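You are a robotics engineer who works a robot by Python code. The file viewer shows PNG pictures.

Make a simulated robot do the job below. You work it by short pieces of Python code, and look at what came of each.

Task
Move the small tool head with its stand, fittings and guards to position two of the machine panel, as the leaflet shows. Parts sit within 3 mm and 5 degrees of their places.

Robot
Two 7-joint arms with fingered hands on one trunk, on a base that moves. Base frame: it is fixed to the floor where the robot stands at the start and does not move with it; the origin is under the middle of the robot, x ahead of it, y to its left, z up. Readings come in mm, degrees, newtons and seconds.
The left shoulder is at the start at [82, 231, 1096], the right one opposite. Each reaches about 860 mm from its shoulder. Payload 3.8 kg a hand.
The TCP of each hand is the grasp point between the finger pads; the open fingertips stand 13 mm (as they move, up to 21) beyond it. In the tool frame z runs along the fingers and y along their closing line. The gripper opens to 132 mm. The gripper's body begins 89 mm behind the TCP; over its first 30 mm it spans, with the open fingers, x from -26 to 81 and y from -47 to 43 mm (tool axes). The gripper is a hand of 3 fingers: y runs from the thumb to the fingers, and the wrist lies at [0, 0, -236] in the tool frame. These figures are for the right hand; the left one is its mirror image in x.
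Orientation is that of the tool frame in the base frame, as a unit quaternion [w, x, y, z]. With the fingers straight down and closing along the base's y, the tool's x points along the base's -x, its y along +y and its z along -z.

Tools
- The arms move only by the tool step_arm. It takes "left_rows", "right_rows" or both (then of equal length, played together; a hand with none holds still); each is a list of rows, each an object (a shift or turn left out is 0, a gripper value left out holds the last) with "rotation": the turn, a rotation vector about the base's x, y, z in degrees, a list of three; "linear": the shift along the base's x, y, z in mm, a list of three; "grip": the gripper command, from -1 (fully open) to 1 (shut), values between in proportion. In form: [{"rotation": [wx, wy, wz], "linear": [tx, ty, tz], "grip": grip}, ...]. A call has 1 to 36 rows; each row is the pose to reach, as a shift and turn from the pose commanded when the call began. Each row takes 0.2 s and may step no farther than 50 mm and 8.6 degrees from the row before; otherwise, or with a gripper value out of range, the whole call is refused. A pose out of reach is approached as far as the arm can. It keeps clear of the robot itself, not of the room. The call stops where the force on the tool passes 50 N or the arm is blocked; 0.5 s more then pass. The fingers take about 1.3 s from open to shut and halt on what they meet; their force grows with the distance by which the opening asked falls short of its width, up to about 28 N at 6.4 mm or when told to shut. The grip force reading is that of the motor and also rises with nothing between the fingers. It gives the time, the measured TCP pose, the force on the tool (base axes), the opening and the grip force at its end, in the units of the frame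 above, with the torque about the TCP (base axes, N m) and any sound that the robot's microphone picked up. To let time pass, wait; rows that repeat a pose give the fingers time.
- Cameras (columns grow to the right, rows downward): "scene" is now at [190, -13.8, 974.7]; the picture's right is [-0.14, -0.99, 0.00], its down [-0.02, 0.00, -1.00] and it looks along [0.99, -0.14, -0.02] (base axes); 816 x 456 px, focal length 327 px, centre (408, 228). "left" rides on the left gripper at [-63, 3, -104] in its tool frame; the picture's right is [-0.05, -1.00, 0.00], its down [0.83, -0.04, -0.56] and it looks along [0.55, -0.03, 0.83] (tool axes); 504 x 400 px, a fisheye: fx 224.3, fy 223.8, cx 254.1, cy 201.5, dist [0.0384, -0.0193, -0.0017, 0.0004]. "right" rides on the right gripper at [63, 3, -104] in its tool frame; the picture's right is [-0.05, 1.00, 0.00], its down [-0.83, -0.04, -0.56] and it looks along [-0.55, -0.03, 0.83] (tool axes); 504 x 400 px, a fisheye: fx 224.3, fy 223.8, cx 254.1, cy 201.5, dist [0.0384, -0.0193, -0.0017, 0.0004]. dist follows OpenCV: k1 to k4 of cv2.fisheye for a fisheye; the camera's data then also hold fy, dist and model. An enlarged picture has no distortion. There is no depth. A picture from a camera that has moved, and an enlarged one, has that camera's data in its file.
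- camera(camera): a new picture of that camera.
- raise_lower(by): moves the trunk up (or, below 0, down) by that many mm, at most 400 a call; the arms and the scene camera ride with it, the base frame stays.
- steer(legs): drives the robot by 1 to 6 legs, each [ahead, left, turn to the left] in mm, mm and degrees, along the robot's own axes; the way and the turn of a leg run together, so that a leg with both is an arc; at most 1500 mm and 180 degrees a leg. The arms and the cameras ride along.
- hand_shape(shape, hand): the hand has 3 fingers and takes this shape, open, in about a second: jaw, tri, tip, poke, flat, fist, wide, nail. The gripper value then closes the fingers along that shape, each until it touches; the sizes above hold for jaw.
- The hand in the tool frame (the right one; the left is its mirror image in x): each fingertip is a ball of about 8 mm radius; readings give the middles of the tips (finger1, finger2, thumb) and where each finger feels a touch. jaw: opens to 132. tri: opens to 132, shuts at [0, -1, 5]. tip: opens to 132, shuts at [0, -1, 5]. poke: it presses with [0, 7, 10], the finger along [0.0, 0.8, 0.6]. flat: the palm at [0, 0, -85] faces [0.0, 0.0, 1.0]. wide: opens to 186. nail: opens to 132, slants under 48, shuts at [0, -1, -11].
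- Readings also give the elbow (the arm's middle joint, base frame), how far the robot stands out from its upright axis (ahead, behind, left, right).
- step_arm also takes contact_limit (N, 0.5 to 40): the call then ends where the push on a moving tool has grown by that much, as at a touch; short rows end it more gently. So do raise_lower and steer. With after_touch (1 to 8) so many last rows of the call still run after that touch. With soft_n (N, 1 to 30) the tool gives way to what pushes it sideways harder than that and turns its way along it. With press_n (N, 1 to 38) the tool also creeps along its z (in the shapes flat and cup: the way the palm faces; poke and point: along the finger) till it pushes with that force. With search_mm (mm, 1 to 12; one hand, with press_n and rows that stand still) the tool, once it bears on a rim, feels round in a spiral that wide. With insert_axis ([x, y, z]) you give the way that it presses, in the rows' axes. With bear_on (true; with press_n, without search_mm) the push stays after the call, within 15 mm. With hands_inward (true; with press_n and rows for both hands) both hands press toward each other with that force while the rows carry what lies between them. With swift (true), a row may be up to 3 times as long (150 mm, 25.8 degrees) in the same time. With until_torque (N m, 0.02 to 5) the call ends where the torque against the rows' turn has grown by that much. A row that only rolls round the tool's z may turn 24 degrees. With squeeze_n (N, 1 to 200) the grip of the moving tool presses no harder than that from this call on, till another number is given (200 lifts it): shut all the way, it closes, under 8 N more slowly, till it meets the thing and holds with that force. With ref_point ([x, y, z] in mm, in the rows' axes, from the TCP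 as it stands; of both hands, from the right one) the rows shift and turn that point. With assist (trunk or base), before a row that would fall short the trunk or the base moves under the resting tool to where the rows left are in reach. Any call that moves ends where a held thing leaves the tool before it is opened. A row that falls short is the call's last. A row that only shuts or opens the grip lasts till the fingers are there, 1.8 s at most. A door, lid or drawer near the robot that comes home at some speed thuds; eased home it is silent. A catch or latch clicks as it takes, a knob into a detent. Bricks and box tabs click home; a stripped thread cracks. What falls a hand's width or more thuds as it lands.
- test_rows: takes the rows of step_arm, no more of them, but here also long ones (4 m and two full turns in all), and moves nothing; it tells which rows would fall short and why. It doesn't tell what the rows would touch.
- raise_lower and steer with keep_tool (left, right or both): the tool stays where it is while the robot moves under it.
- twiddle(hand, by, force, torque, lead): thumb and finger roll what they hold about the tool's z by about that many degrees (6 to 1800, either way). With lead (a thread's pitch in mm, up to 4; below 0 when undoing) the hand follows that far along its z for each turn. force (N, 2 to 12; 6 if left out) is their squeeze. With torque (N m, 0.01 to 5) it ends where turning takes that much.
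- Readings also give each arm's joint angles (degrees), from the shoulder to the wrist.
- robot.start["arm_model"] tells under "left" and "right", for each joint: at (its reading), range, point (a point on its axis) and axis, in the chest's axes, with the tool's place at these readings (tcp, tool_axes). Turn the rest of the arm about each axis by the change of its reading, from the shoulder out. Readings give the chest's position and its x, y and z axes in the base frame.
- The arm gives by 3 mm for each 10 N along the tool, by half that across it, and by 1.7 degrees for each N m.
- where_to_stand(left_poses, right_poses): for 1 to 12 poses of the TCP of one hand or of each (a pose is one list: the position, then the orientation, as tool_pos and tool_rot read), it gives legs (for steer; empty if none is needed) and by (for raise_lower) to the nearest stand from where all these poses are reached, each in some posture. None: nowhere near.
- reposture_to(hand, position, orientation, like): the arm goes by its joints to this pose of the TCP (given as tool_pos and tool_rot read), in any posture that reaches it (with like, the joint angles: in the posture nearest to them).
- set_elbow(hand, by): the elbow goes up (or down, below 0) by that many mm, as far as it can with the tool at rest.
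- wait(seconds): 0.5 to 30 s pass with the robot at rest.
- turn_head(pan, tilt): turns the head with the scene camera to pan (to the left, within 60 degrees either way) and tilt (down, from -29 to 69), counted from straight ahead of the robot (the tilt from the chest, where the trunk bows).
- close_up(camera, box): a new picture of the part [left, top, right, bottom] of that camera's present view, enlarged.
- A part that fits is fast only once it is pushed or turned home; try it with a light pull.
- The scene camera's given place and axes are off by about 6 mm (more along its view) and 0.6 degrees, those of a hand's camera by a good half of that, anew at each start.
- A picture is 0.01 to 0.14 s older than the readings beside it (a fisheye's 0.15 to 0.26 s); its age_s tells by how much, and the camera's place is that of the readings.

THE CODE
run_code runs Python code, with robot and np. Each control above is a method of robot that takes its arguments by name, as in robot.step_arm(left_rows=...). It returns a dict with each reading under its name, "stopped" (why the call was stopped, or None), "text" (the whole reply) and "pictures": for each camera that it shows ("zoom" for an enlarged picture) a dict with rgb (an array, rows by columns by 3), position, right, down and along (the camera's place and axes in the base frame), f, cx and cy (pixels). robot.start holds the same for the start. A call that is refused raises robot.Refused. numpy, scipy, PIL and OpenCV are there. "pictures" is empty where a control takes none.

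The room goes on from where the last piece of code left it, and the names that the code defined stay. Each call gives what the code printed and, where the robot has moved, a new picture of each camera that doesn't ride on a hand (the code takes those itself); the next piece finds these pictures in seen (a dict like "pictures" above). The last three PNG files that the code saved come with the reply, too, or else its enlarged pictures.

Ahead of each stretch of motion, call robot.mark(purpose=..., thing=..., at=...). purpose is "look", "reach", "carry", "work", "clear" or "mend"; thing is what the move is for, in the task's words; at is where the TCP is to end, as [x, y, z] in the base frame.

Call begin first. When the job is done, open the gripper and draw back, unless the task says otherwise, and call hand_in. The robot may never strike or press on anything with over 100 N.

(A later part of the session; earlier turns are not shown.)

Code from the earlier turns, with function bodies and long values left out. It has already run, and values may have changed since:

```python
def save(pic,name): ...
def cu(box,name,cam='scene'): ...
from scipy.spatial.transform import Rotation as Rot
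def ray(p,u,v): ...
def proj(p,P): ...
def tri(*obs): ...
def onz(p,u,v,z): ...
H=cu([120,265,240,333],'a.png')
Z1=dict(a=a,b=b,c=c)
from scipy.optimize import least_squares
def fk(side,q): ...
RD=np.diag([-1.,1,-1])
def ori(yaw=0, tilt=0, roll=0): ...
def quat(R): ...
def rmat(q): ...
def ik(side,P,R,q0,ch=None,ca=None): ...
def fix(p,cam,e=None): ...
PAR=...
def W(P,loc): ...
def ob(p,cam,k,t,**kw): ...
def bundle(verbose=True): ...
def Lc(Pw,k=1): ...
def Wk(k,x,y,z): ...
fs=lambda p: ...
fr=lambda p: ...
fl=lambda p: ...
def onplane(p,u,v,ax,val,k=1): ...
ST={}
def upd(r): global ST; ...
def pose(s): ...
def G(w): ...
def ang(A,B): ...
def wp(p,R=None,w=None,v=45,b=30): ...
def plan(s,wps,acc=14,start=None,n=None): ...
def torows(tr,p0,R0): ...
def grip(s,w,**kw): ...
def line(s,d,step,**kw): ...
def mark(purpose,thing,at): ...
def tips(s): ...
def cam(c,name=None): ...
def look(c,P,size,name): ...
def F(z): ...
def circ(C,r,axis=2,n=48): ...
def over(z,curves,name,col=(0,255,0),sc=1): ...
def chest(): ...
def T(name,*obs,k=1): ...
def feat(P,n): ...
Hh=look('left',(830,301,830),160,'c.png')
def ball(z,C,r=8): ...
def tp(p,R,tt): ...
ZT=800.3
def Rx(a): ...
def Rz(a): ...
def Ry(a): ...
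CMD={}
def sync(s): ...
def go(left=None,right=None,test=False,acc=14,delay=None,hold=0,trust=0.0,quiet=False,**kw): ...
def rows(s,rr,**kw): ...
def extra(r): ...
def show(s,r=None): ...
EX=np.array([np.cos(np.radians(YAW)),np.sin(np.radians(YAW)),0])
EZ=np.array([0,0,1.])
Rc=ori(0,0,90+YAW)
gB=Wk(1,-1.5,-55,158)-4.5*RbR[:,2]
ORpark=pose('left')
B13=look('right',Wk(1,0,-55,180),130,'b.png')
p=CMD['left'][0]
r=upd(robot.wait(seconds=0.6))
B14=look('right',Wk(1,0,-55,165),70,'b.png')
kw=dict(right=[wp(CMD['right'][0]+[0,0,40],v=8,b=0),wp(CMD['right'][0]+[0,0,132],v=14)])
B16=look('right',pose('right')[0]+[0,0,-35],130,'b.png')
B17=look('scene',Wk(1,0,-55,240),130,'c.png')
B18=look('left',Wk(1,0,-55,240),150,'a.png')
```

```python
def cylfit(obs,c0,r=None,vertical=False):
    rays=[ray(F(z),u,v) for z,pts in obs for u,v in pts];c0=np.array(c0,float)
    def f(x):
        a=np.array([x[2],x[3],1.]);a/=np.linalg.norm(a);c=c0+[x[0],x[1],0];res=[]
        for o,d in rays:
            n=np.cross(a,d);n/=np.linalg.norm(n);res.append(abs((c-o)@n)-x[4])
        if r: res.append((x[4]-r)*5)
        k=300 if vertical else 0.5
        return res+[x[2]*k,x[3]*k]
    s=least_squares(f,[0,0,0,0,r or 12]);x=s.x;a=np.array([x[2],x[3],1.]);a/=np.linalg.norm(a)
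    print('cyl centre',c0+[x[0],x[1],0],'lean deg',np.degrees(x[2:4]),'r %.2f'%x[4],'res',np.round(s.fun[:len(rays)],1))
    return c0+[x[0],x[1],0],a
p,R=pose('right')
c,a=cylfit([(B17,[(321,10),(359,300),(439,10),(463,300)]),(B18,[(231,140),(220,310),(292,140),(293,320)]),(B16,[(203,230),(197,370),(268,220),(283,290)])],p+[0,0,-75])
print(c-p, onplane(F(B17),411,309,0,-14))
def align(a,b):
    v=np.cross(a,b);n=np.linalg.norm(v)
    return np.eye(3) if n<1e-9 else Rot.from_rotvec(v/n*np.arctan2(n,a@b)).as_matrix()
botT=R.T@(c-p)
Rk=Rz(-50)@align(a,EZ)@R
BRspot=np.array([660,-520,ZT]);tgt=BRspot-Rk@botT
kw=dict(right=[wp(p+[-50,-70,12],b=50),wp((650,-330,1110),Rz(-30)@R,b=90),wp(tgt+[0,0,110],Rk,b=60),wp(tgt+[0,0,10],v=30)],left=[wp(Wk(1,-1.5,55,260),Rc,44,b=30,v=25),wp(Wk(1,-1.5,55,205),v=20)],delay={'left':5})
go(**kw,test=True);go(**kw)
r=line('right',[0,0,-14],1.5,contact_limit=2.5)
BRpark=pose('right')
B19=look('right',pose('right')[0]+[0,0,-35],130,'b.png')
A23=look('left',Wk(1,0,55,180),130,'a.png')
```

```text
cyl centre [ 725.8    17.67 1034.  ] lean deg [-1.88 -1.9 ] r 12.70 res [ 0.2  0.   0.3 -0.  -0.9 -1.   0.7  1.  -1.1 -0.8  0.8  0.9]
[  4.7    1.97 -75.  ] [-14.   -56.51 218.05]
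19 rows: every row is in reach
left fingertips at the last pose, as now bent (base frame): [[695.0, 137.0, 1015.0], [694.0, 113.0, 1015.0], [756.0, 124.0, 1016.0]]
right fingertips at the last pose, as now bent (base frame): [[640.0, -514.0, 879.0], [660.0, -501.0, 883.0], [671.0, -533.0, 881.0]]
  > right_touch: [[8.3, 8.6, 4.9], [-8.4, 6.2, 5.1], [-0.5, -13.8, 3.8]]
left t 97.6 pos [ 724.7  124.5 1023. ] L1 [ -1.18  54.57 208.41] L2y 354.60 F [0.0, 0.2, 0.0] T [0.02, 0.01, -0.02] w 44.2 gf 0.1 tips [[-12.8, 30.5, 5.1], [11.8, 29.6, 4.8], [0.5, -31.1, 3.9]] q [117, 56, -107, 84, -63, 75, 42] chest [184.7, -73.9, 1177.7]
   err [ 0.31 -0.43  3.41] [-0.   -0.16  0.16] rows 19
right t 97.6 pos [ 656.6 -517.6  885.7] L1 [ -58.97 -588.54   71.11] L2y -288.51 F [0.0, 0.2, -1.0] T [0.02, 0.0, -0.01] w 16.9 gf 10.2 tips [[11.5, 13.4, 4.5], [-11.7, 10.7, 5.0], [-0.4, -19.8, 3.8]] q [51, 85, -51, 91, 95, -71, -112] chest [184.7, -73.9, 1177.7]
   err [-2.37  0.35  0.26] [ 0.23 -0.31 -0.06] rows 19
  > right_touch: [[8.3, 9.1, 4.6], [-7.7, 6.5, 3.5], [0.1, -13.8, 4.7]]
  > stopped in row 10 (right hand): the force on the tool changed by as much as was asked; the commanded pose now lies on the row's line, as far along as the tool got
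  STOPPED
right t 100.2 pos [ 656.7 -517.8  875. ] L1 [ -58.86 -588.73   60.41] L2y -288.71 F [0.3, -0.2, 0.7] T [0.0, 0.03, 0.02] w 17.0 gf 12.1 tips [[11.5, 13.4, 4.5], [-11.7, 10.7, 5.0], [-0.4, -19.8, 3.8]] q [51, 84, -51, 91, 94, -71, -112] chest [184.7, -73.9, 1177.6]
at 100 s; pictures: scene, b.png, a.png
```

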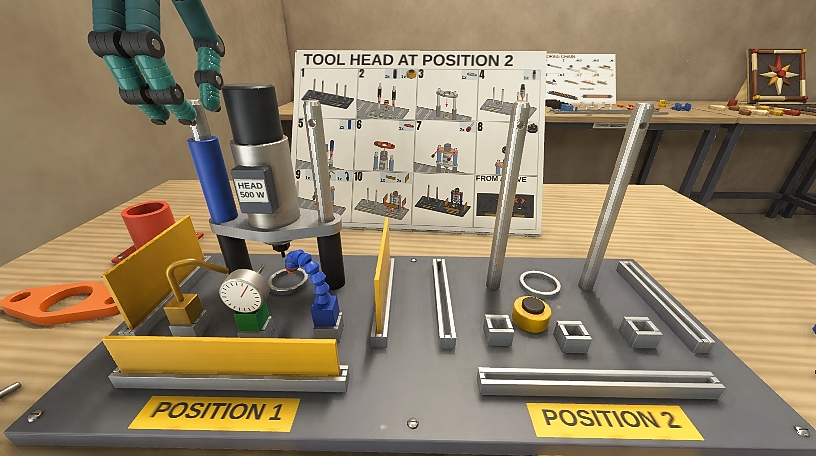

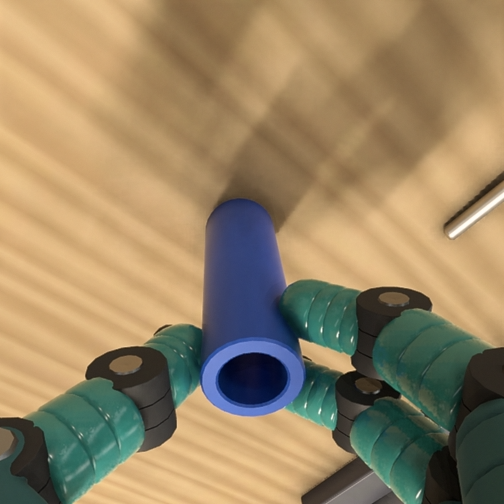

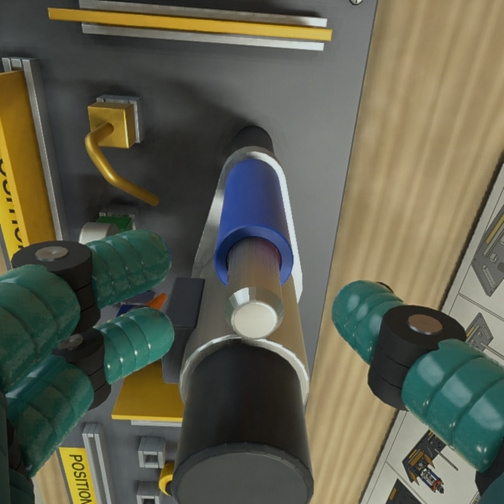

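```python
ob(A23,'left',1,'top',L=(257,319)); ob(A23,'left',1,'sockL',BL=(140,96),BR=(144,140))
mark('clear','right blue sleeve',BRpark[0]+[0,0,60])
grip('right',44)
B20=look('right',pose('right')[0]+[0,0,-35],130,'b.png')
mark('reach','left blue sleeve',Wk(1,-1.8,55,161))
p=CMD['right'][0]
go(right=[wp(p+[0,0,55],v=20,b=25),wp((600,-400,1020),ori(10,25,0),v=35)],left=[wp(Wk(1,-2.2,55.3,161),v=10)],hold=1)
rows('left',[dict(grip=1)]*3,squeeze_n=15)
BLg=pose('left');print([Lc(t) for t in tips('left')])
A24=look('left',Wk(1,0,55,165),100,'a.png')
```

```text
right t 101.3 pos [ 656.6 -517.8  874.7] L1 [ -58.96 -588.74   60.11] L2y -288.71 F [-1.1, 0.2, 0.3] T [0.0, 0.0, -0.05] w 45.0 gf 0.1 tips [[11.7, 30.3, 5.2], [-12.1, 30.1, 4.7], [-0.1, -31.5, 4.0]] q [51, 84, -51, 91, 94, -70, -112] chest [184.7, -73.9, 1177.7]
left t 103.9 pos [724.  125.9 977.6] L1 [ -1.9   55.96 163.01] L2y 355.99 F [0.3, -1.1, 0.0] T [0.01, 0.04, 0.0] w 44.2 gf 0.0 tips [[-12.8, 30.5, 5.1], [11.8, 29.6, 4.8], [0.5, -31.1, 3.9]] q [113, 55, -108, 85, -66, 70, 43] chest [184.7, -73.9, 1177.7]
   err [0.31 0.66 2.01] [-0.08 -0.08  0.16] rows 12
right t 103.9 pos [ 600.9 -400.3 1020.7] L1 [-116.54 -472.15  206.11] L2y -172.12 F [0.5, -0.1, 0.6] T [0.01, -0.01, 0.0] w 44.6 gf 0.0 tips [[11.7, 30.3, 5.2], [-12.1, 30.1, 4.7], [-0.1, -31.5, 4.0]] q [54, 103, -39, 133, 86, -64, -46] chest [184.7, -73.9, 1177.7]
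   err [ 0.9 -0.3  0.7] [ 0.15 -0.27  0.02] rows 12
  > left_touch: [[-8.7, 5.9, 4.5], [7.9, 8.9, 5.4], [0.5, -15.0, 4.4]]
left t 106.2 pos [724.  126.  977.5] L1 [ -1.9   56.06 162.91] L2y 356.09 F [-0.4, 0.8, 0.7] T [0.04, 0.0, -0.05] w 18.5 gf 10.8 tips [[-12.3, 11.3, 5.4], [11.8, 13.5, 4.3], [0.1, -20.2, 4.1]] q [113, 55, -108, 85, -66, 70, 43] chest [184.7, -73.9, 1177.7]
[array([-13.22,  68.33, 157.47]), array([-15.37,  44.23, 158.6 ]), array([ 18.3 ,  56.  , 158.84])]
at 106 s; pictures: scene, b.png, a.png
```

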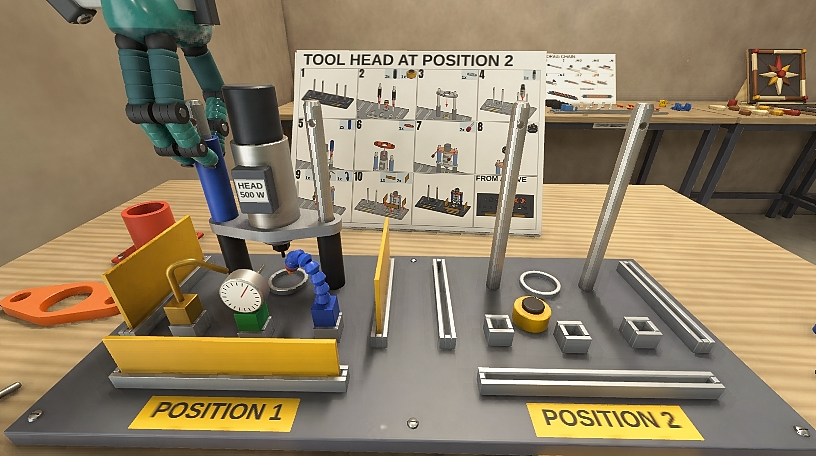

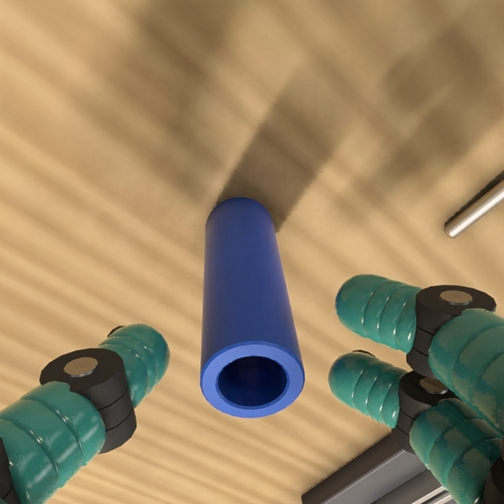

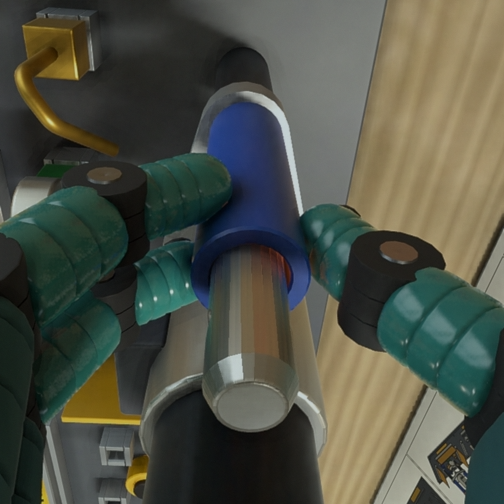

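```python
CMD['left']=(CMD['left'][0]+[0.2,0.2,1.8],CMD['left'][1])
mark('carry','left blue sleeve',(615,330,876))
go(left=[wp(CMD['left'][0]+[0,0,40],v=8,b=0),wp(CMD['left'][0]+[0,0,132],v=14)])
A25=look('left',pose('left')[0]+[0,0,-35],130,'a.png')
A26=look('scene',Wk(1,0,55,240),130,'c.png')
```

```text
> left_touch: [[-8.6, 5.9, 6.1], [8.1, 8.9, 5.0], [0.2, -14.5, 4.7]]
left t 109.2 pos [ 725.1  124.2 1109.3] L1 [ -0.77  54.28 294.71] L2y 354.30 F [0.4, -0.2, -0.5] T [-0.02, -0.02, 0.03] w 17.2 gf 10.0 tips [[-12.0, 9.7, 4.5], [11.8, 13.5, 4.3], [0.1, -20.2, 4.1]] q [124, 57, -104, 78, -59, 85, 39] chest [185.2, -72.4, 1177.3]
   err [ 1.21 -1.24 -0.09] [-0.08 -0.08  0.16] rows 13
at 109 s; pictures: scene, a.png, c.png
```

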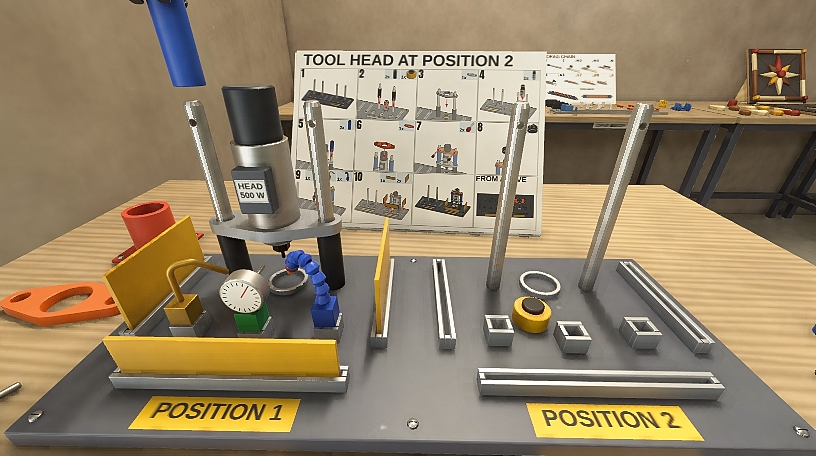

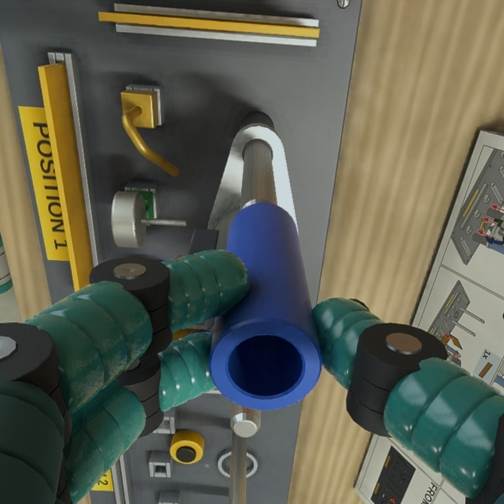

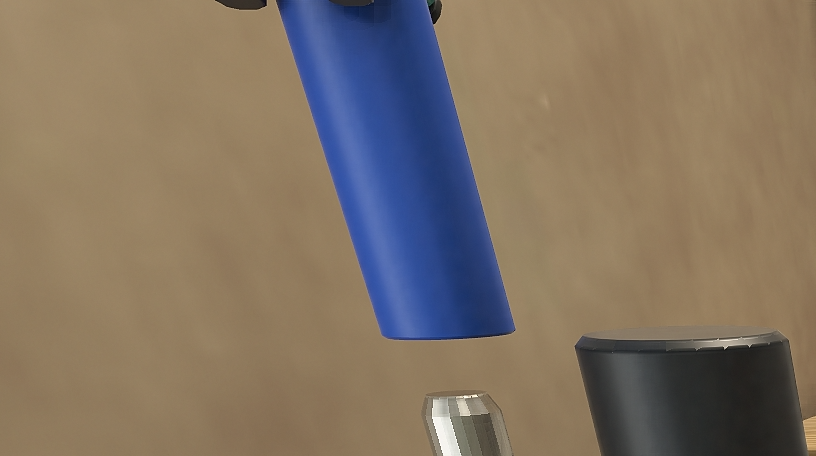

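```python
p,R=pose('left')
c,a=cylfit([(A26,[(281,20),(381,330),(433,30),(514,325)]),(A25,[(232,225),(226,250),(296,228),(309,295)])],p+[0,0,-75.5],r=12.7)
print(c-p)
botT=R.T@(c-p);Rk=align(a,EZ)@R
BLspot=np.array([615,330,ZT]);tgt=BLspot-Rk@botT
go(left=[wp(p+[-40,90,8],b=70),wp(tgt+[0,0,130],Rk,b=80),wp(tgt+[0,0,10],v=30)])
r=line('left',[0,0,-14],1.5,contact_limit=2.5)
BLpark=pose('left')
A27=look('left',pose('left')[0]+[0,0,-35],130,'a.png')
```

```text
cyl centre [ 728.41  123.62 1033.8 ] lean deg [-0.94  0.45] r 12.69 res [ 0.2  0.3  0.2  0.1 -0.6 -0.  -0.5  0. ]
[  3.31  -0.58 -75.5 ]
  > left_touch: [[-8.1, 5.3, 4.9], [8.5, 7.8, 4.4], [-0.3, -14.7, 3.7]]
left t 112.2 pos [613.  330.2 884.8] L1 [-116.16  258.45   70.21] L2y 558.48 F [0.1, -0.2, -0.7] T [0.01, 0.03, -0.03] w 16.4 gf 10.5 tips [[-12.0, 9.7, 4.5], [11.8, 13.5, 4.3], [0.1, -20.2, 4.1]] q [103, 86, -117, 104, -78, 58, 30] chest [185.6, -72.3, 1177.0]
   err [ 0.07  0.22 -1.05] [-0.04  0.11  0.  ] rows 13
  > left_touch: [[-8.3, 6.6, 4.8], [7.7, 8.7, 5.2], [-0.2, -15.7, 3.7]]
  > stopped in row 10 (left hand): the force on the tool changed by as much as was asked; the commanded pose now lies on the row's line, as far along as the tool got
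  STOPPED
left t 114.8 pos [613.7 328.6 873.9] L1 [-115.44  256.87   59.31] L2y 556.89 F [-0.1, 0.6, 0.4] T [-0.01, -0.03, -0.01] w 16.4 gf 12.9 tips [[-12.0, 9.7, 4.5], [11.8, 13.5, 4.3], [0.1, -20.2, 4.1]] q [102, 85, -117, 103, -79, 57, 30] chest [185.6, -72.4, 1177.0]
at 115 s; pictures: scene, a.png
```

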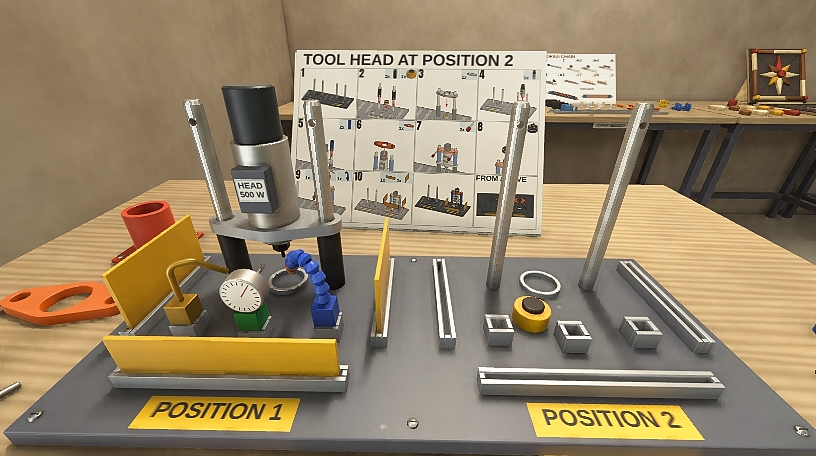

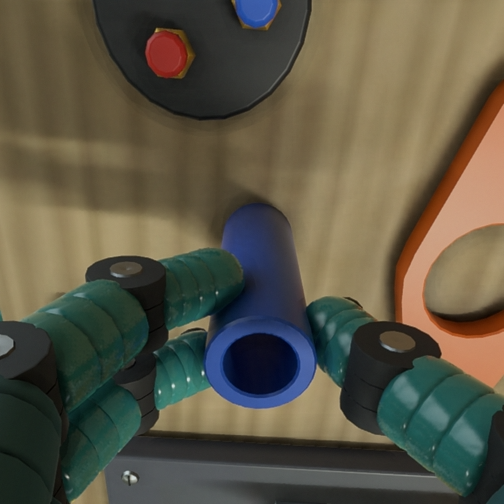

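```python
mark('clear','left blue sleeve',BLpark[0]+[0,0,60])
grip('left',44)
A28=look('left',pose('left')[0]+[0,0,-35],130,'a.png')
YAW=PAR['yaw']
Rh=ori(-62+YAW,14,180)
gH=Wk(1,0,0,196)-4.5*Rh[:,2]-1.2*Rh[:,1]
Rhh=Rz(62)@Rh
for nm,P,R,ch in (('pos1',gH,Rh,0),('holder',np.array([830,300,865+110+60])-4.5*Rhh[:,2],Rhh,0),('holder shifted',np.array([830,300,865+110+60])-4.5*Rhh[:,2],Rhh,1),('pos2 shifted',Wk(2,0,0,256),Rh,1),('pos2',Wk(2,0,0,256),Rh,0)):
    c_,a_=chest();print(nm,*ik('left',P,R,np.array(ST['left_joint angles']),c_+ch*np.array([20,-70,0]),a_))
mark('reach','tool head',gH)
p=CMD['left'][0]
go(left=[wp(p+[0,0,70],v=25,b=35),wp((670,220,1085),ori(-70,8,180),62,b=70),wp(gH+[0,0,75],Rh,64,b=25,v=30),wp(gH+[0,0,30],v=20)],hold=1)
A29=look('left',Wk(1,0,0,190),160,'b.png')
A30=look('scene',Wk(1,0,0,150),260,'c.png')
```

```text
left t 116.1 pos [613.9 328.8 873.6] L1 [-115.24  257.07   59.01] L2y 557.09 F [1.1, 0.8, 0.2] T [0.01, 0.02, -0.01] w 44.2 gf 0.1 tips [[-12.6, 31.4, 4.3], [11.2, 30.3, 5.2], [0.2, -31.5, 3.5]] q [102, 85, -117, 103, -79, 57, 30] chest [185.7, -72.3, 1177.0]
pos1 [102.  60. -84.  91. -74.  71.  78.] 0.0
holder [101.  64. -87.  60. -78.  76. 106.] 0.0
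holder shifted [ 98.  71. -86.  59. -77.  76.  98.] 0.0
pos2 shifted [117.  29. -86.  73. -69.  73.  94.] 0.0
pos2 [119.  13. -85.  50. -67.  76.  87.] 0.0
left t 119.9 pos [ 726.1   71.3 1045.4] L1 [  1.07   1.4  230.81] L2y 301.43 F [-0.2, 0.1, 0.3] T [0.0, -0.02, -0.03] w 62.7 gf 0.1 tips [[-12.2, 38.8, 4.6], [11.6, 38.8, 4.9], [0.2, -40.0, 4.0]] q [119, 60, -105, 90, -60, 63, 72] chest [185.6, -72.2, 1177.1]
   err [ 0.52 -0.13  0.44] [ 0.01 -0.26  0.41] rows 18
at 120 s; pictures: scene, a.png, b.png, c.png
```

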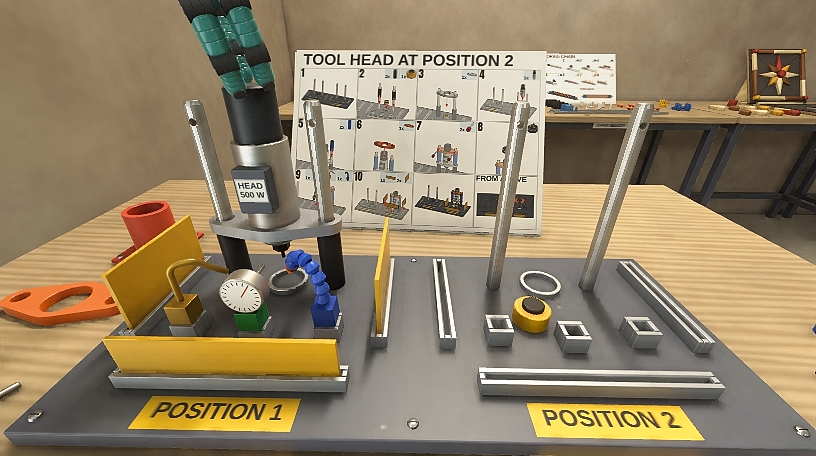

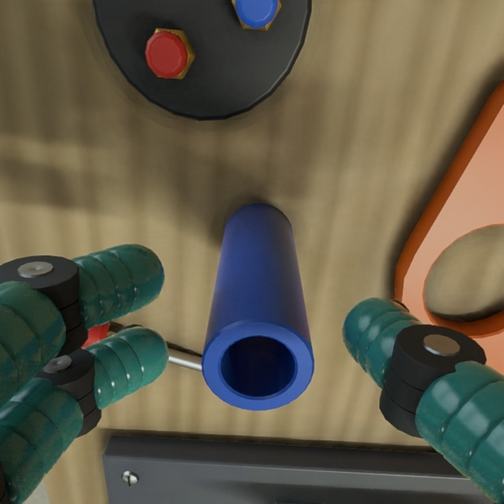

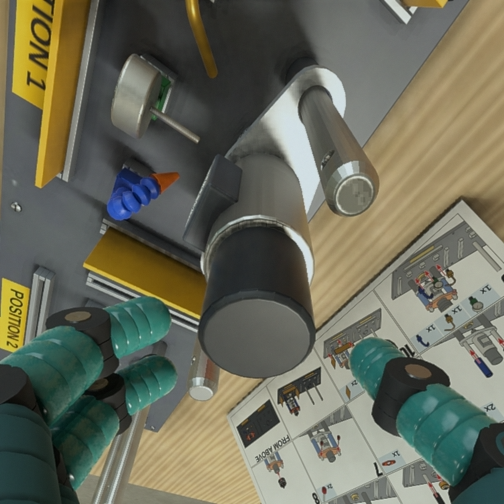

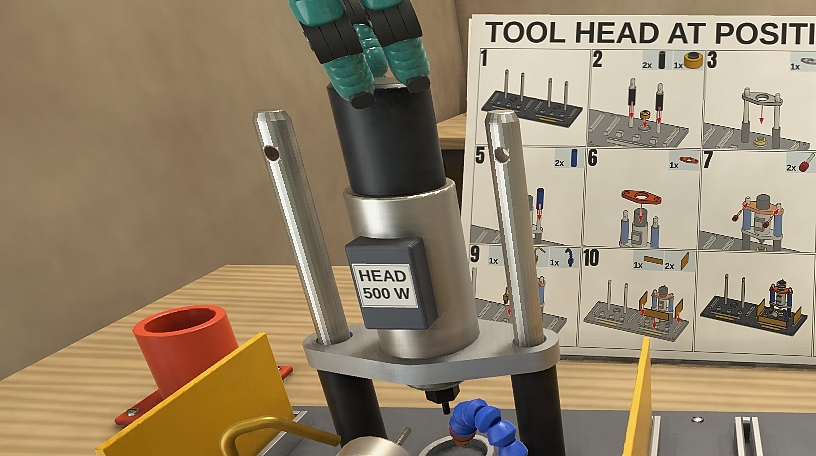

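```python
ob(A29,'left',1,'top',L=(355,195),R=(202,394))
HEADref=look('scene',Wk(1,-30,0,130),90,'c.png')
go(left=[wp(gH-[0.3,0,0],v=10)],hold=1)
rows('left',[dict(grip=1)]*3,squeeze_n=200)
HEADg=pose('left');print([Lc(t) for t in tips('left')])
A31=look('left',Wk(1,0,0,170),160,'b.png')
r=upd(robot.wait(seconds=0.5));extra(r);show('left')
```

```text
left t 121.0 pos [ 725.2   71.9 1016.3] L1 [  0.17   1.99 201.71] L2y 302.01 F [1.1, 0.7, -0.5] T [0.0, -0.02, -0.01] w 62.7 gf 0.1 tips [[-12.2, 38.8, 4.6], [11.6, 38.8, 4.9], [0.2, -40.0, 4.0]] q [116, 59, -106, 92, -62, 59, 73] chest [185.6, -72.3, 1177.1]
   err [-0.08  0.47  1.34] [ 0.02 -0.26  0.31] rows 5
  > left_touch: [[-8.7, 21.0, 6.6], [10.1, 22.2, 4.5], [0.1, -19.0, 3.5]]
left t 123.2 pos [ 725.4   72.  1016. ] L1 [  0.36   2.09 201.41] L2y 302.12 F [0.2, 0.0, -0.1] T [-0.04, 0.01, -0.04] w 36.0 gf 27.8 tips [[-11.3, 26.1, 4.3], [12.1, 26.6, 4.8], [-0.1, -24.9, 4.2]] q [116, 59, -106, 92, -62, 59, 73] chest [185.7, -72.3, 1177.1]
[array([-27.3 ,  -1.53, 194.42]), array([-16.93, -21.88, 199.59]), array([ 22.73,  13.09, 197.39])]
  > left_touch: [[-8.9, 21.0, 5.6], [10.1, 21.9, 4.5], [0.3, -19.1, 3.0]]
left t 123.7 pos [ 725.4   72.  1016. ] L1 [  0.36   2.09 201.41] L2y 302.12 F [1.3, -0.6, 0.3] T [0.01, -0.02, -0.03] w 36.0 gf 28.1 tips [[-11.3, 26.1, 4.3], [12.1, 26.6, 4.8], [-0.1, -24.9, 4.2]] q [116, 59, -106, 92, -62, 59, 73] chest [185.7, -72.3, 1177.1]
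at 124 s; pictures: scene, c.png, b.png
```

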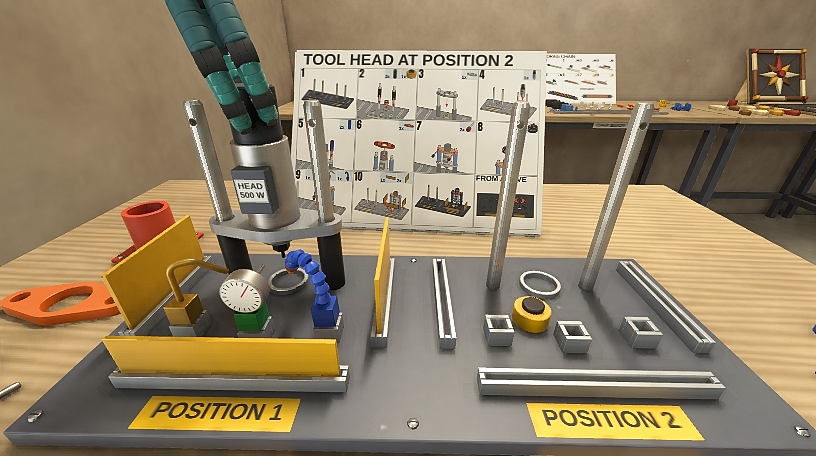

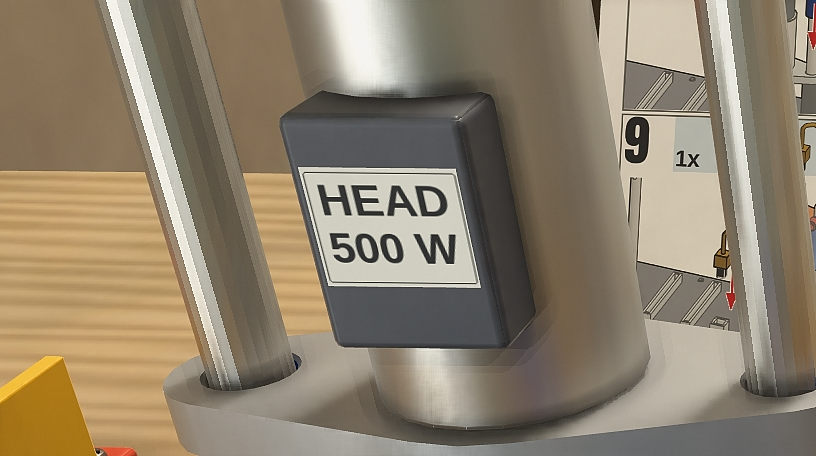

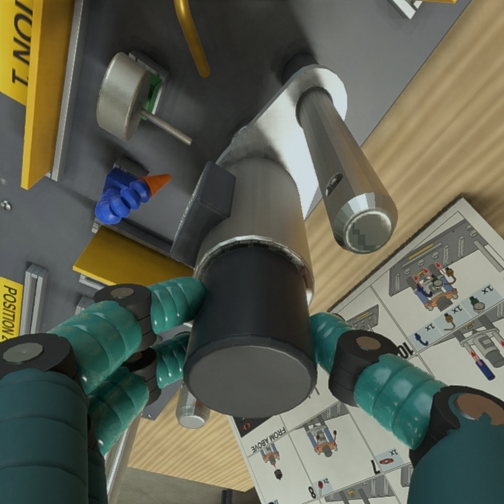

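```python
mark('carry','tool head',(830,300,980))
go(left=[wp(CMD['left'][0]+[0,0,20],v=5,b=0),wp(CMD['left'][0]+[0,0,62],v=10)],hold=1)
A32=look('left',Wk(1,0,0,200),190,'b.png')
A33=look('scene',Wk(1,0,0,165),200,'c.png')
```

```text
> left_touch: [[-8.6, 20.5, 5.6], [10.5, 21.6, 4.5], [-0.2, -18.6, 4.5]]
left t 125.9 pos [ 725.7   73.1 1077.8] L1 [  0.65   3.2  263.21] L2y 303.22 F [0.6, 0.3, -10.7] T [0.0, -0.02, 0.01] w 36.2 gf 27.5 tips [[-11.3, 26.1, 4.3], [12.1, 26.6, 4.8], [-0.1, -24.9, 4.2]] q [121, 61, -103, 89, -58, 67, 72] chest [184.8, -72.7, 1178.2]
   err [0.42 1.67 0.84] [ 0.12 -0.32  0.32] rows 10
at 126 s; pictures: scene, b.png, c.png
```

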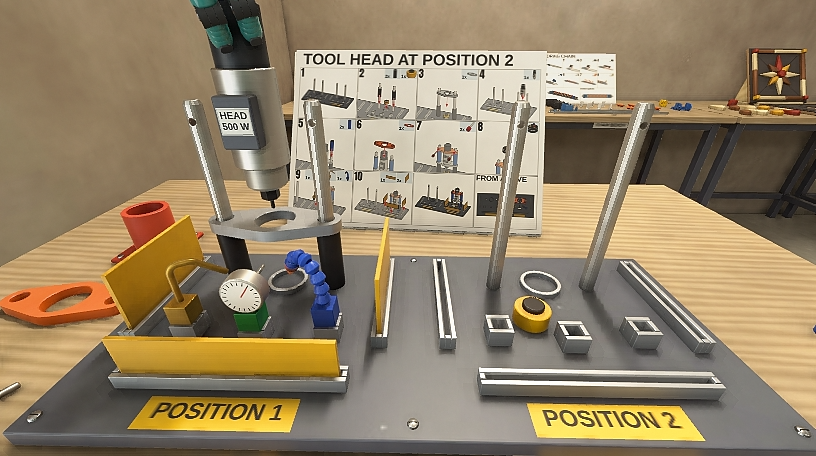

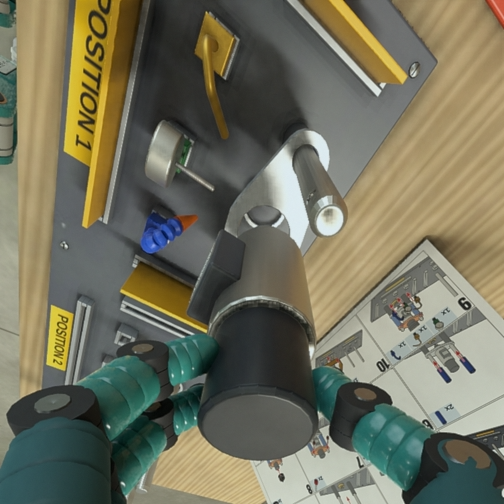

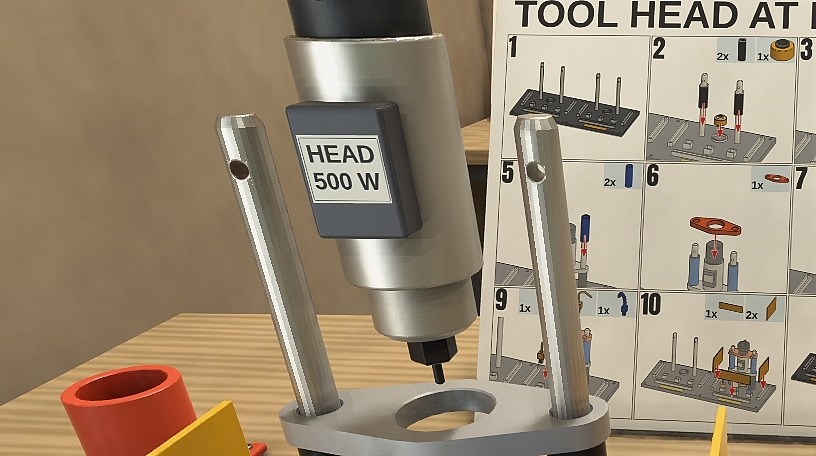

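```python
p,R=pose('left')
c,a=cylfit([(A33,[(287,50),(343,270),(446,50),(481,260)]),(A32,[(211,315),(305,262),(314,320)])],p+[0,0,-110],r=26)
print(c-p,'bit',onplane(F(A33),440,383,0,0),'shoulder',onplane(F(A33),400,289,0,-24))
HOLD,e=tri((F(Hh),374,173),(fs(Z1['p1']),130,60),(fs(H),422,139),(F(A33),121,387),(F(A30),179,320),(F(B13),170,431));print(HOLD,e)
HEAD_T=dict(sh=R.T@(c+a*(-4.5)-p),a=R.T@a)   # shoulder centre and axis in the tool frame
Rk=Rz(62)@align(a,EZ)@R
tgt=HOLD+[0,0,58]-Rk@HEAD_T['sh'];print(tgt)
kw=dict(left=[wp(p+72*EX+[0,0,2],v=22,b=22),wp(p+[90,120,0],Rz(30)@R,v=30,b=50),wp(tgt+[0,0,22],Rk,v=25,b=15),wp(tgt,v=10)],acc=8)
go(**kw,test=True);go(**kw,hold=1)
A34=look('left',HOLD+[0,0,30],150,'b.png')
A35=look('scene',HOLD+[0,0,50],170,'c.png')
```

```text
cyl centre [727.71  71.84 967.8 ] lean deg [-1.34 -0.49] r 25.97 res [-0.5 -0.4 -0.3 -0.4  0.5 -0.1  0.4]
[   2.01   -1.26 -110.  ] bit [ 0.    0.13 99.09] shoulder [-24.    -3.46 148.64]
[829.45 299.11 863.44] [1.9, 0.7, 0.5, 1.3, 0.9, 2.4]
[ 827.77  300.65 1035.95]
22 rows: every row is in reach
left fingertips at the last pose, as now bent (base frame): [[817.0, 275.0, 1029.0], [840.0, 274.0, 1035.0], [829.0, 326.0, 1032.0]]
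  > left_touch: [[-7.5, 20.7, 4.9], [10.0, 22.0, 4.9], [-0.4, -18.4, 3.6]]
left t 131.1 pos [ 829.4  302.8 1035.2] L1 [100.65 234.53 220.61] L2y 534.55 F [0.0, -0.1, -12.2] T [0.03, 0.01, 0.01] w 36.1 gf 28.1 tips [[-11.9, 24.9, 5.9], [12.1, 26.6, 4.8], [-0.1, -24.9, 4.2]] q [113, 62, -114, 60, -59, 66, 101] chest [185.6, -72.4, 1178.8]
   err [ 1.63  2.15 -0.75] [ 0.1  -0.04  0.13] rows 23
at 131 s; pictures: scene, b.png, c.png
```

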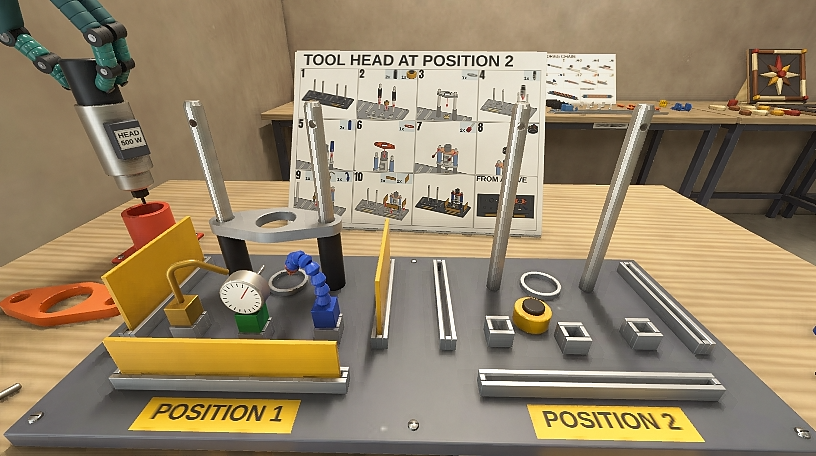

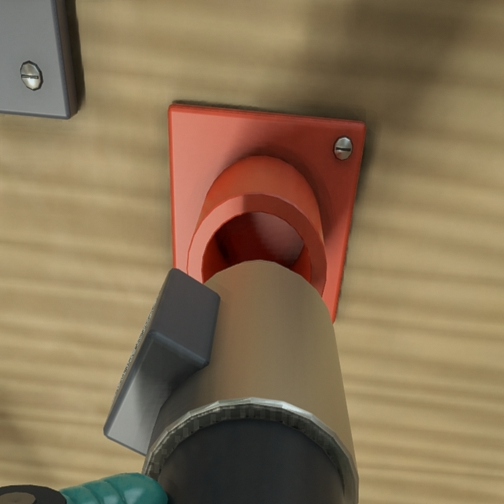

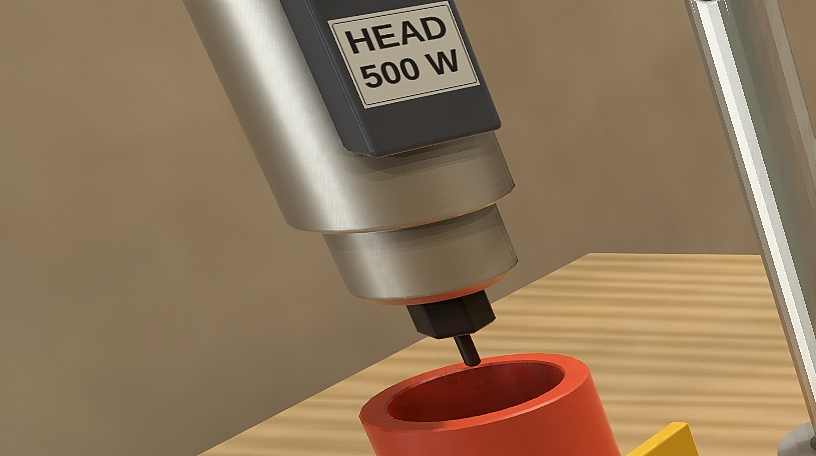

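```python
def circfit(obs,c0,z=None,r=None):
    # obs: (picture, points, ring index); concentric level rings
    nr=max(o[2] for o in obs)+1;rays=[(*ray(F(zz),u,v),k) for zz,pts,k in obs for u,v in pts]
    def f(x):
        res=[]
        for o,d,k in rays:
            q=o+d*(x[2]-o[2])/d[2];n=np.r_[q[:2]-x[:2],0];e=np.linalg.norm(n);n/=e
            res.append((e-x[3+k])*abs(d[2])/np.hypot(d[2],n@d))
        if z is not None: res.append((x[2]-z)*3)
        if r is not None: res+=[(x[3+k]-rr)*3 for k,rr in enumerate(r) if rr]
        return res
    s=least_squares(f,np.r_[c0,[15]*nr]);print('circle',s.x,'res',np.round(s.fun[:len(rays)],1));return s.x[:3]
Hc=circfit([(A35,[(359,415),(588,372),(530,353),(430,431),(540,408)],0),(A35,[(387,408),(565,374),(520,361),(430,421)],1),(A34,[(188,270),(258,194),(326,270),(208,216),(306,216)],0),(A34,[(202,270),(258,211),(312,270)],1)],HOLD)
p,R=pose('left')
c,a=cylfit([(A35,[(190,10),(286,220),(514,182),(501,140)]),(A34,[(322,300),(340,370),(353,450)])],p+[0,0,-135],r=26)
c2,a2=cylfit([(A35,[(326,242),(349,290),(498,208),(518,260)])],c)
print('pred',p+R@HEAD_T['sh'],'bit',tri((F(A35),473,364),(dict(position=c,right=[1,0,0],down=[0,1,0],along=-a,f=1,cx=0,cy=0),0,0)))
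```

```text
circle [829.82 299.17 863.6   27.8   21.96] res [ 0.1 -0.   0.2  0.   0.5 -0.4 -0.1 -0.  -0.5 -0.1 -0.1 -0.1 -0.2  0.1  0.2  0.4  0.2]
cyl centre [830.44 298.09 900.2 ] lean deg [3.08 3.23] r 26.00 res [ 0.  -0.1 -0.4  0.3 -0.3  0.7 -0.4]
cyl centre [409.08 -72.37 900.2 ] lean deg [-0.  0.] r -0.00 res [0. 0. 0. 0.]
pred [831.15 301.46 920.7 ] bit (array([828.96, 296.53, 872.64]), [0.0, 0.0])
at 131 s; pictures: none, as the robot has not moved
```

```python
def cylfit(obs,c0,r=None,through=None,k=0.5):
    rays=[(*ray(F(o[0]),u,v),o[2] if len(o)>2 else r) for o in obs for u,v in o[1]];c0=np.array(c0,float)
    def f(x):
        a=np.array([x[2],x[3],1.]);a/=np.linalg.norm(a);c=c0+[x[0],x[1],0];res=[]
        for o,d,rr in rays:
            n=np.cross(a,d);n/=np.linalg.norm(n);res.append(abs((c-o)@n)-rr)
        if through is not None: res+=list((c+a*(through[2]-c[2])/a[2]-through)[:2])
        return res+[x[2]*k,x[3]*k]
    s=least_squares(f,[0,0,0,0]);x=s.x;a=np.array([x[2],x[3],1.]);a/=np.linalg.norm(a)
    print('cyl centre',c0+[x[0],x[1],0],'lean deg',np.degrees(x[2:4]),'res',np.round(s.fun[:-2],1))
    return c0+[x[0],x[1],0],a
neck=p+R@(HEAD_T['sh']+109*HEAD_T['a'])
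c,a=cylfit([(A35,[(190,10),(286,220),(514,182),(501,140)],26),(A34,[(322,300),(340,370),(353,450)],26),(A35,[(326,242),(349,290),(498,208),(518,260)],20)],p+[0,0,-135],through=neck)
d=Hc-c;d[2]=0;print('shift',d)
Rn=align(a,EZ)
newp=Hc+[0,0,p[2]-c[2]+8]+Rn@((p-c)*[1,1,0]) if False else None
top=c+d+Rn@(p-c)      # TCP that puts the nose over the holder, upright
err=pose('left')[0]-CMD['left'][0]
go(left=[wp(top-0.5*err+[0,0,-28],Rn@CMD['left'][1],v=8)],hold=1)
A35=look('scene',HOLD+[0,0,30],120,'c.png')
A34=look('left',HOLD+[0,0,30],150,'b.png')
```

```text
cyl centre [831.96 299.16 900.2 ] lean deg [-0.33  1.11] res [-0.8 -0.1 -0.3  0.5 -0.8  1.   0.6 -0.  -0.1 -0.3 -0.5  0.1  0.4]
shift [-2.14  0.01  0.  ]
  > left_touch: [[-8.5, 20.9, 5.5], [10.0, 22.6, 5.2], [0.2, -18.9, 4.3]]
left t 132.5 pos [ 826.9  301.1 1007.7] L1 [ 98.17 232.79 193.11] L2y 532.81 F [-0.3, -0.4, -10.7] T [0.01, 0.04, 0.01] w 36.1 gf 28.0 tips [[-11.9, 24.9, 5.9], [12.1, 26.6, 4.8], [-0.1, -24.9, 4.2]] q [111, 62, -115, 62, -61, 63, 103] chest [185.7, -72.5, 1178.8]
   err [-0.33  1.97  0.07] [0.16 0.08 0.04] rows 6
at 133 s; pictures: scene, c.png, b.png
```

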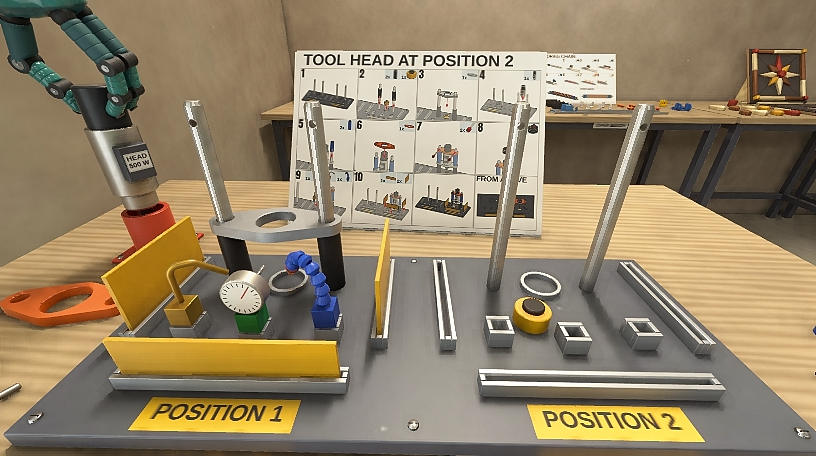

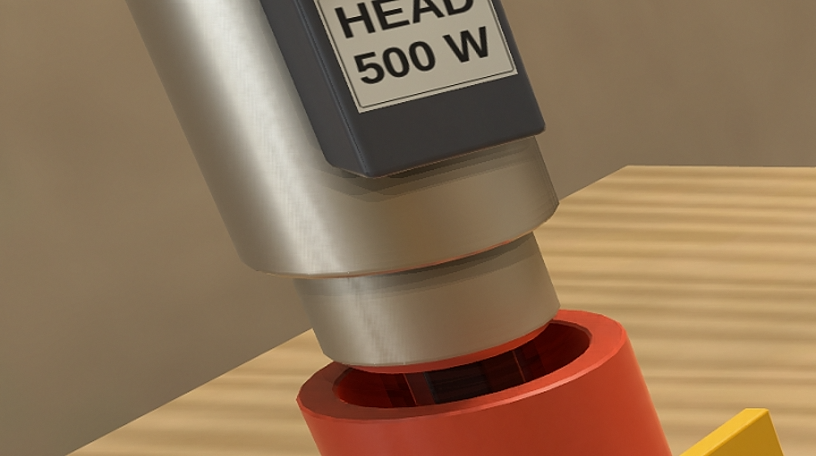

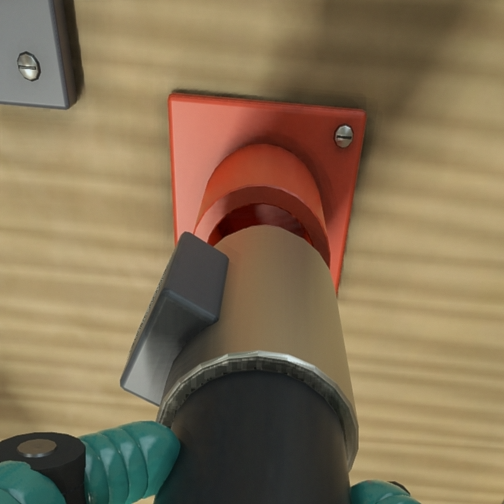

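```python
over(A35,[circ(Hc,22),circ(Hc,27.8),circ(Hc+[0,0,10],20),circ(Hc+[0,0,29.5],26)],'c.png')
r=line('left',[0,-0.5,-34],2.5,contact_limit=6)
r=upd(robot.wait(seconds=0.5));show('left')
A36=look('scene',HOLD+[0,0,30],120,'a.png')
```

```text
> left_touch: [[-8.2, 19.9, 4.3], [10.1, 22.3, 4.9], [0.7, -19.9, 3.9]]
  > stopped in row 14 (left hand): the force on the tool changed by as much as was asked; the commanded pose now lies on the row's line, as far along as the tool got
  STOPPED
left t 135.9 pos [827.4 298.9 979.7] L1 [ 98.71 230.6  165.11] L2y 530.62 F [0.3, -1.2, -7.6] T [0.03, 0.02, -0.02] w 35.3 gf 27.8 tips [[-11.6, 24.8, 3.1], [12.2, 26.0, 5.2], [0.4, -25.7, 4.5]] q [108, 61, -115, 62, -62, 60, 104] chest [185.5, -72.6, 1178.7]
left t 136.4 pos [827.5 299.1 979.7] L1 [ 98.81 230.8  165.11] L2y 530.82 F [0.7, -0.1, -8.5] T [0.05, 0.04, -0.01] w 35.3 gf 27.7 tips [[-11.6, 24.8, 3.1], [12.2, 26.0, 5.2], [0.4, -25.7, 4.5]] q [108, 61, -115, 62, -62, 60, 104] chest [185.5, -72.6, 1178.8]
at 136 s; pictures: scene, c.png, a.png
```

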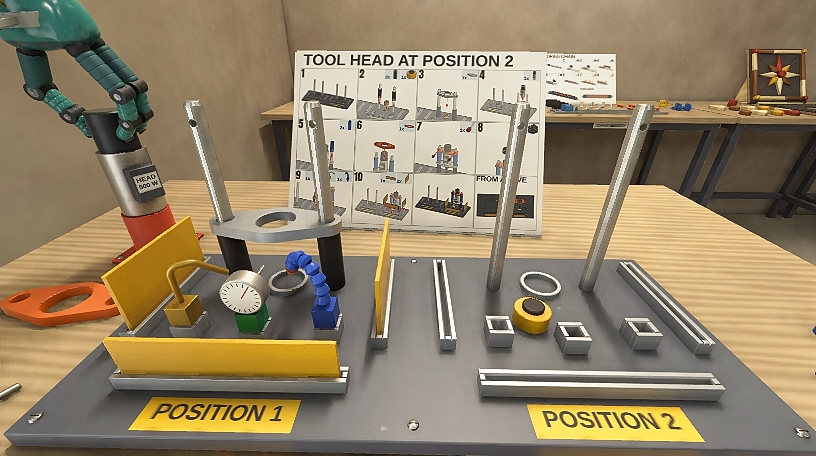

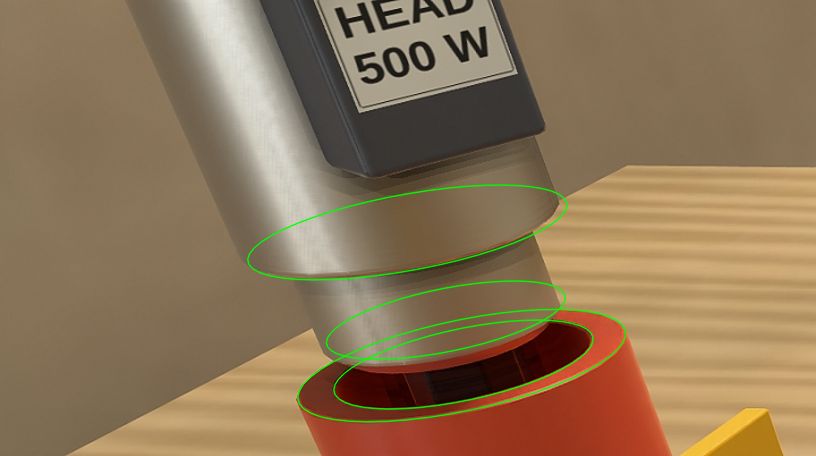

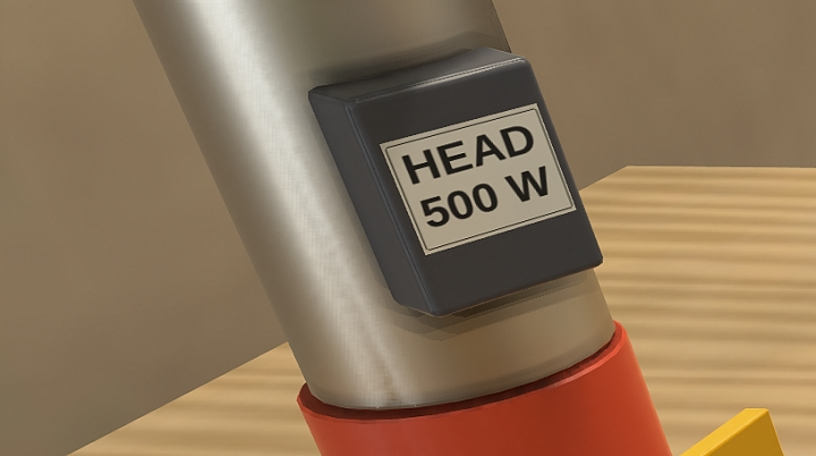

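```python
HEADpark=pose('left')
mark('clear','tool head',HEADpark[0]+[0,0,60])
rows('left',[dict(grip=G(50),linear=[0,0,-0.7]),dict(grip=G(64),linear=[0,0,-0.7])]+[dict(linear=[0,0,-0.7])])
HEADpic=look('left',HOLD+[0,0,110],150,'a.png')
Rc=ori(0,0,90+YAW)
mark('reach','grey lower plate',Wk(1,-26,0,86))
p,R=CMD['left']
go(left=[wp(p+[-6,0,60],v=20,b=25),wp((760,200,1075),Rz(120)@RD,40,b=60),wp(Wk(1,-26,0,255),Rc,26,b=30,v=35),wp(Wk(1,-26,0,150),v=25)],hold=1)
A37=look('left',Wk(1,-10,0,87),190,'b.png')
A38=look('scene',Wk(1,0,0,130),220,'c.png')
```

```text
left t 139.0 pos [826.8 299.8 978.3] L1 [ 98.1  231.49 163.71] L2y 531.51 F [0.0, 0.8, -0.2] T [0.02, 0.01, 0.0] w 63.6 gf 0.0 tips [[-12.2, 40.5, 6.3], [11.9, 39.9, 5.3], [0.2, -41.3, 4.1]] q [108, 61, -115, 62, -62, 60, 104] chest [184.3, -72.9, 1179.2]
left t 144.0 pos [698.4  71.1 964.6] L1 [-26.62   0.76 150.01] L2y 300.78 F [0.3, -0.1, -0.2] T [-0.02, 0.0, -0.02] w 25.2 gf 0.1 tips [[-12.1, 21.3, 4.4], [12.1, 20.8, 6.0], [0.0, -22.6, 3.9]] q [112, 51, -105, 90, -69, 68, 53] chest [183.5, -73.4, 1180.1]
   err [-0.61  0.77  0.01] [-0.16  0.    0.11] rows 24
at 144 s; pictures: scene, a.png, b.png, c.png
```

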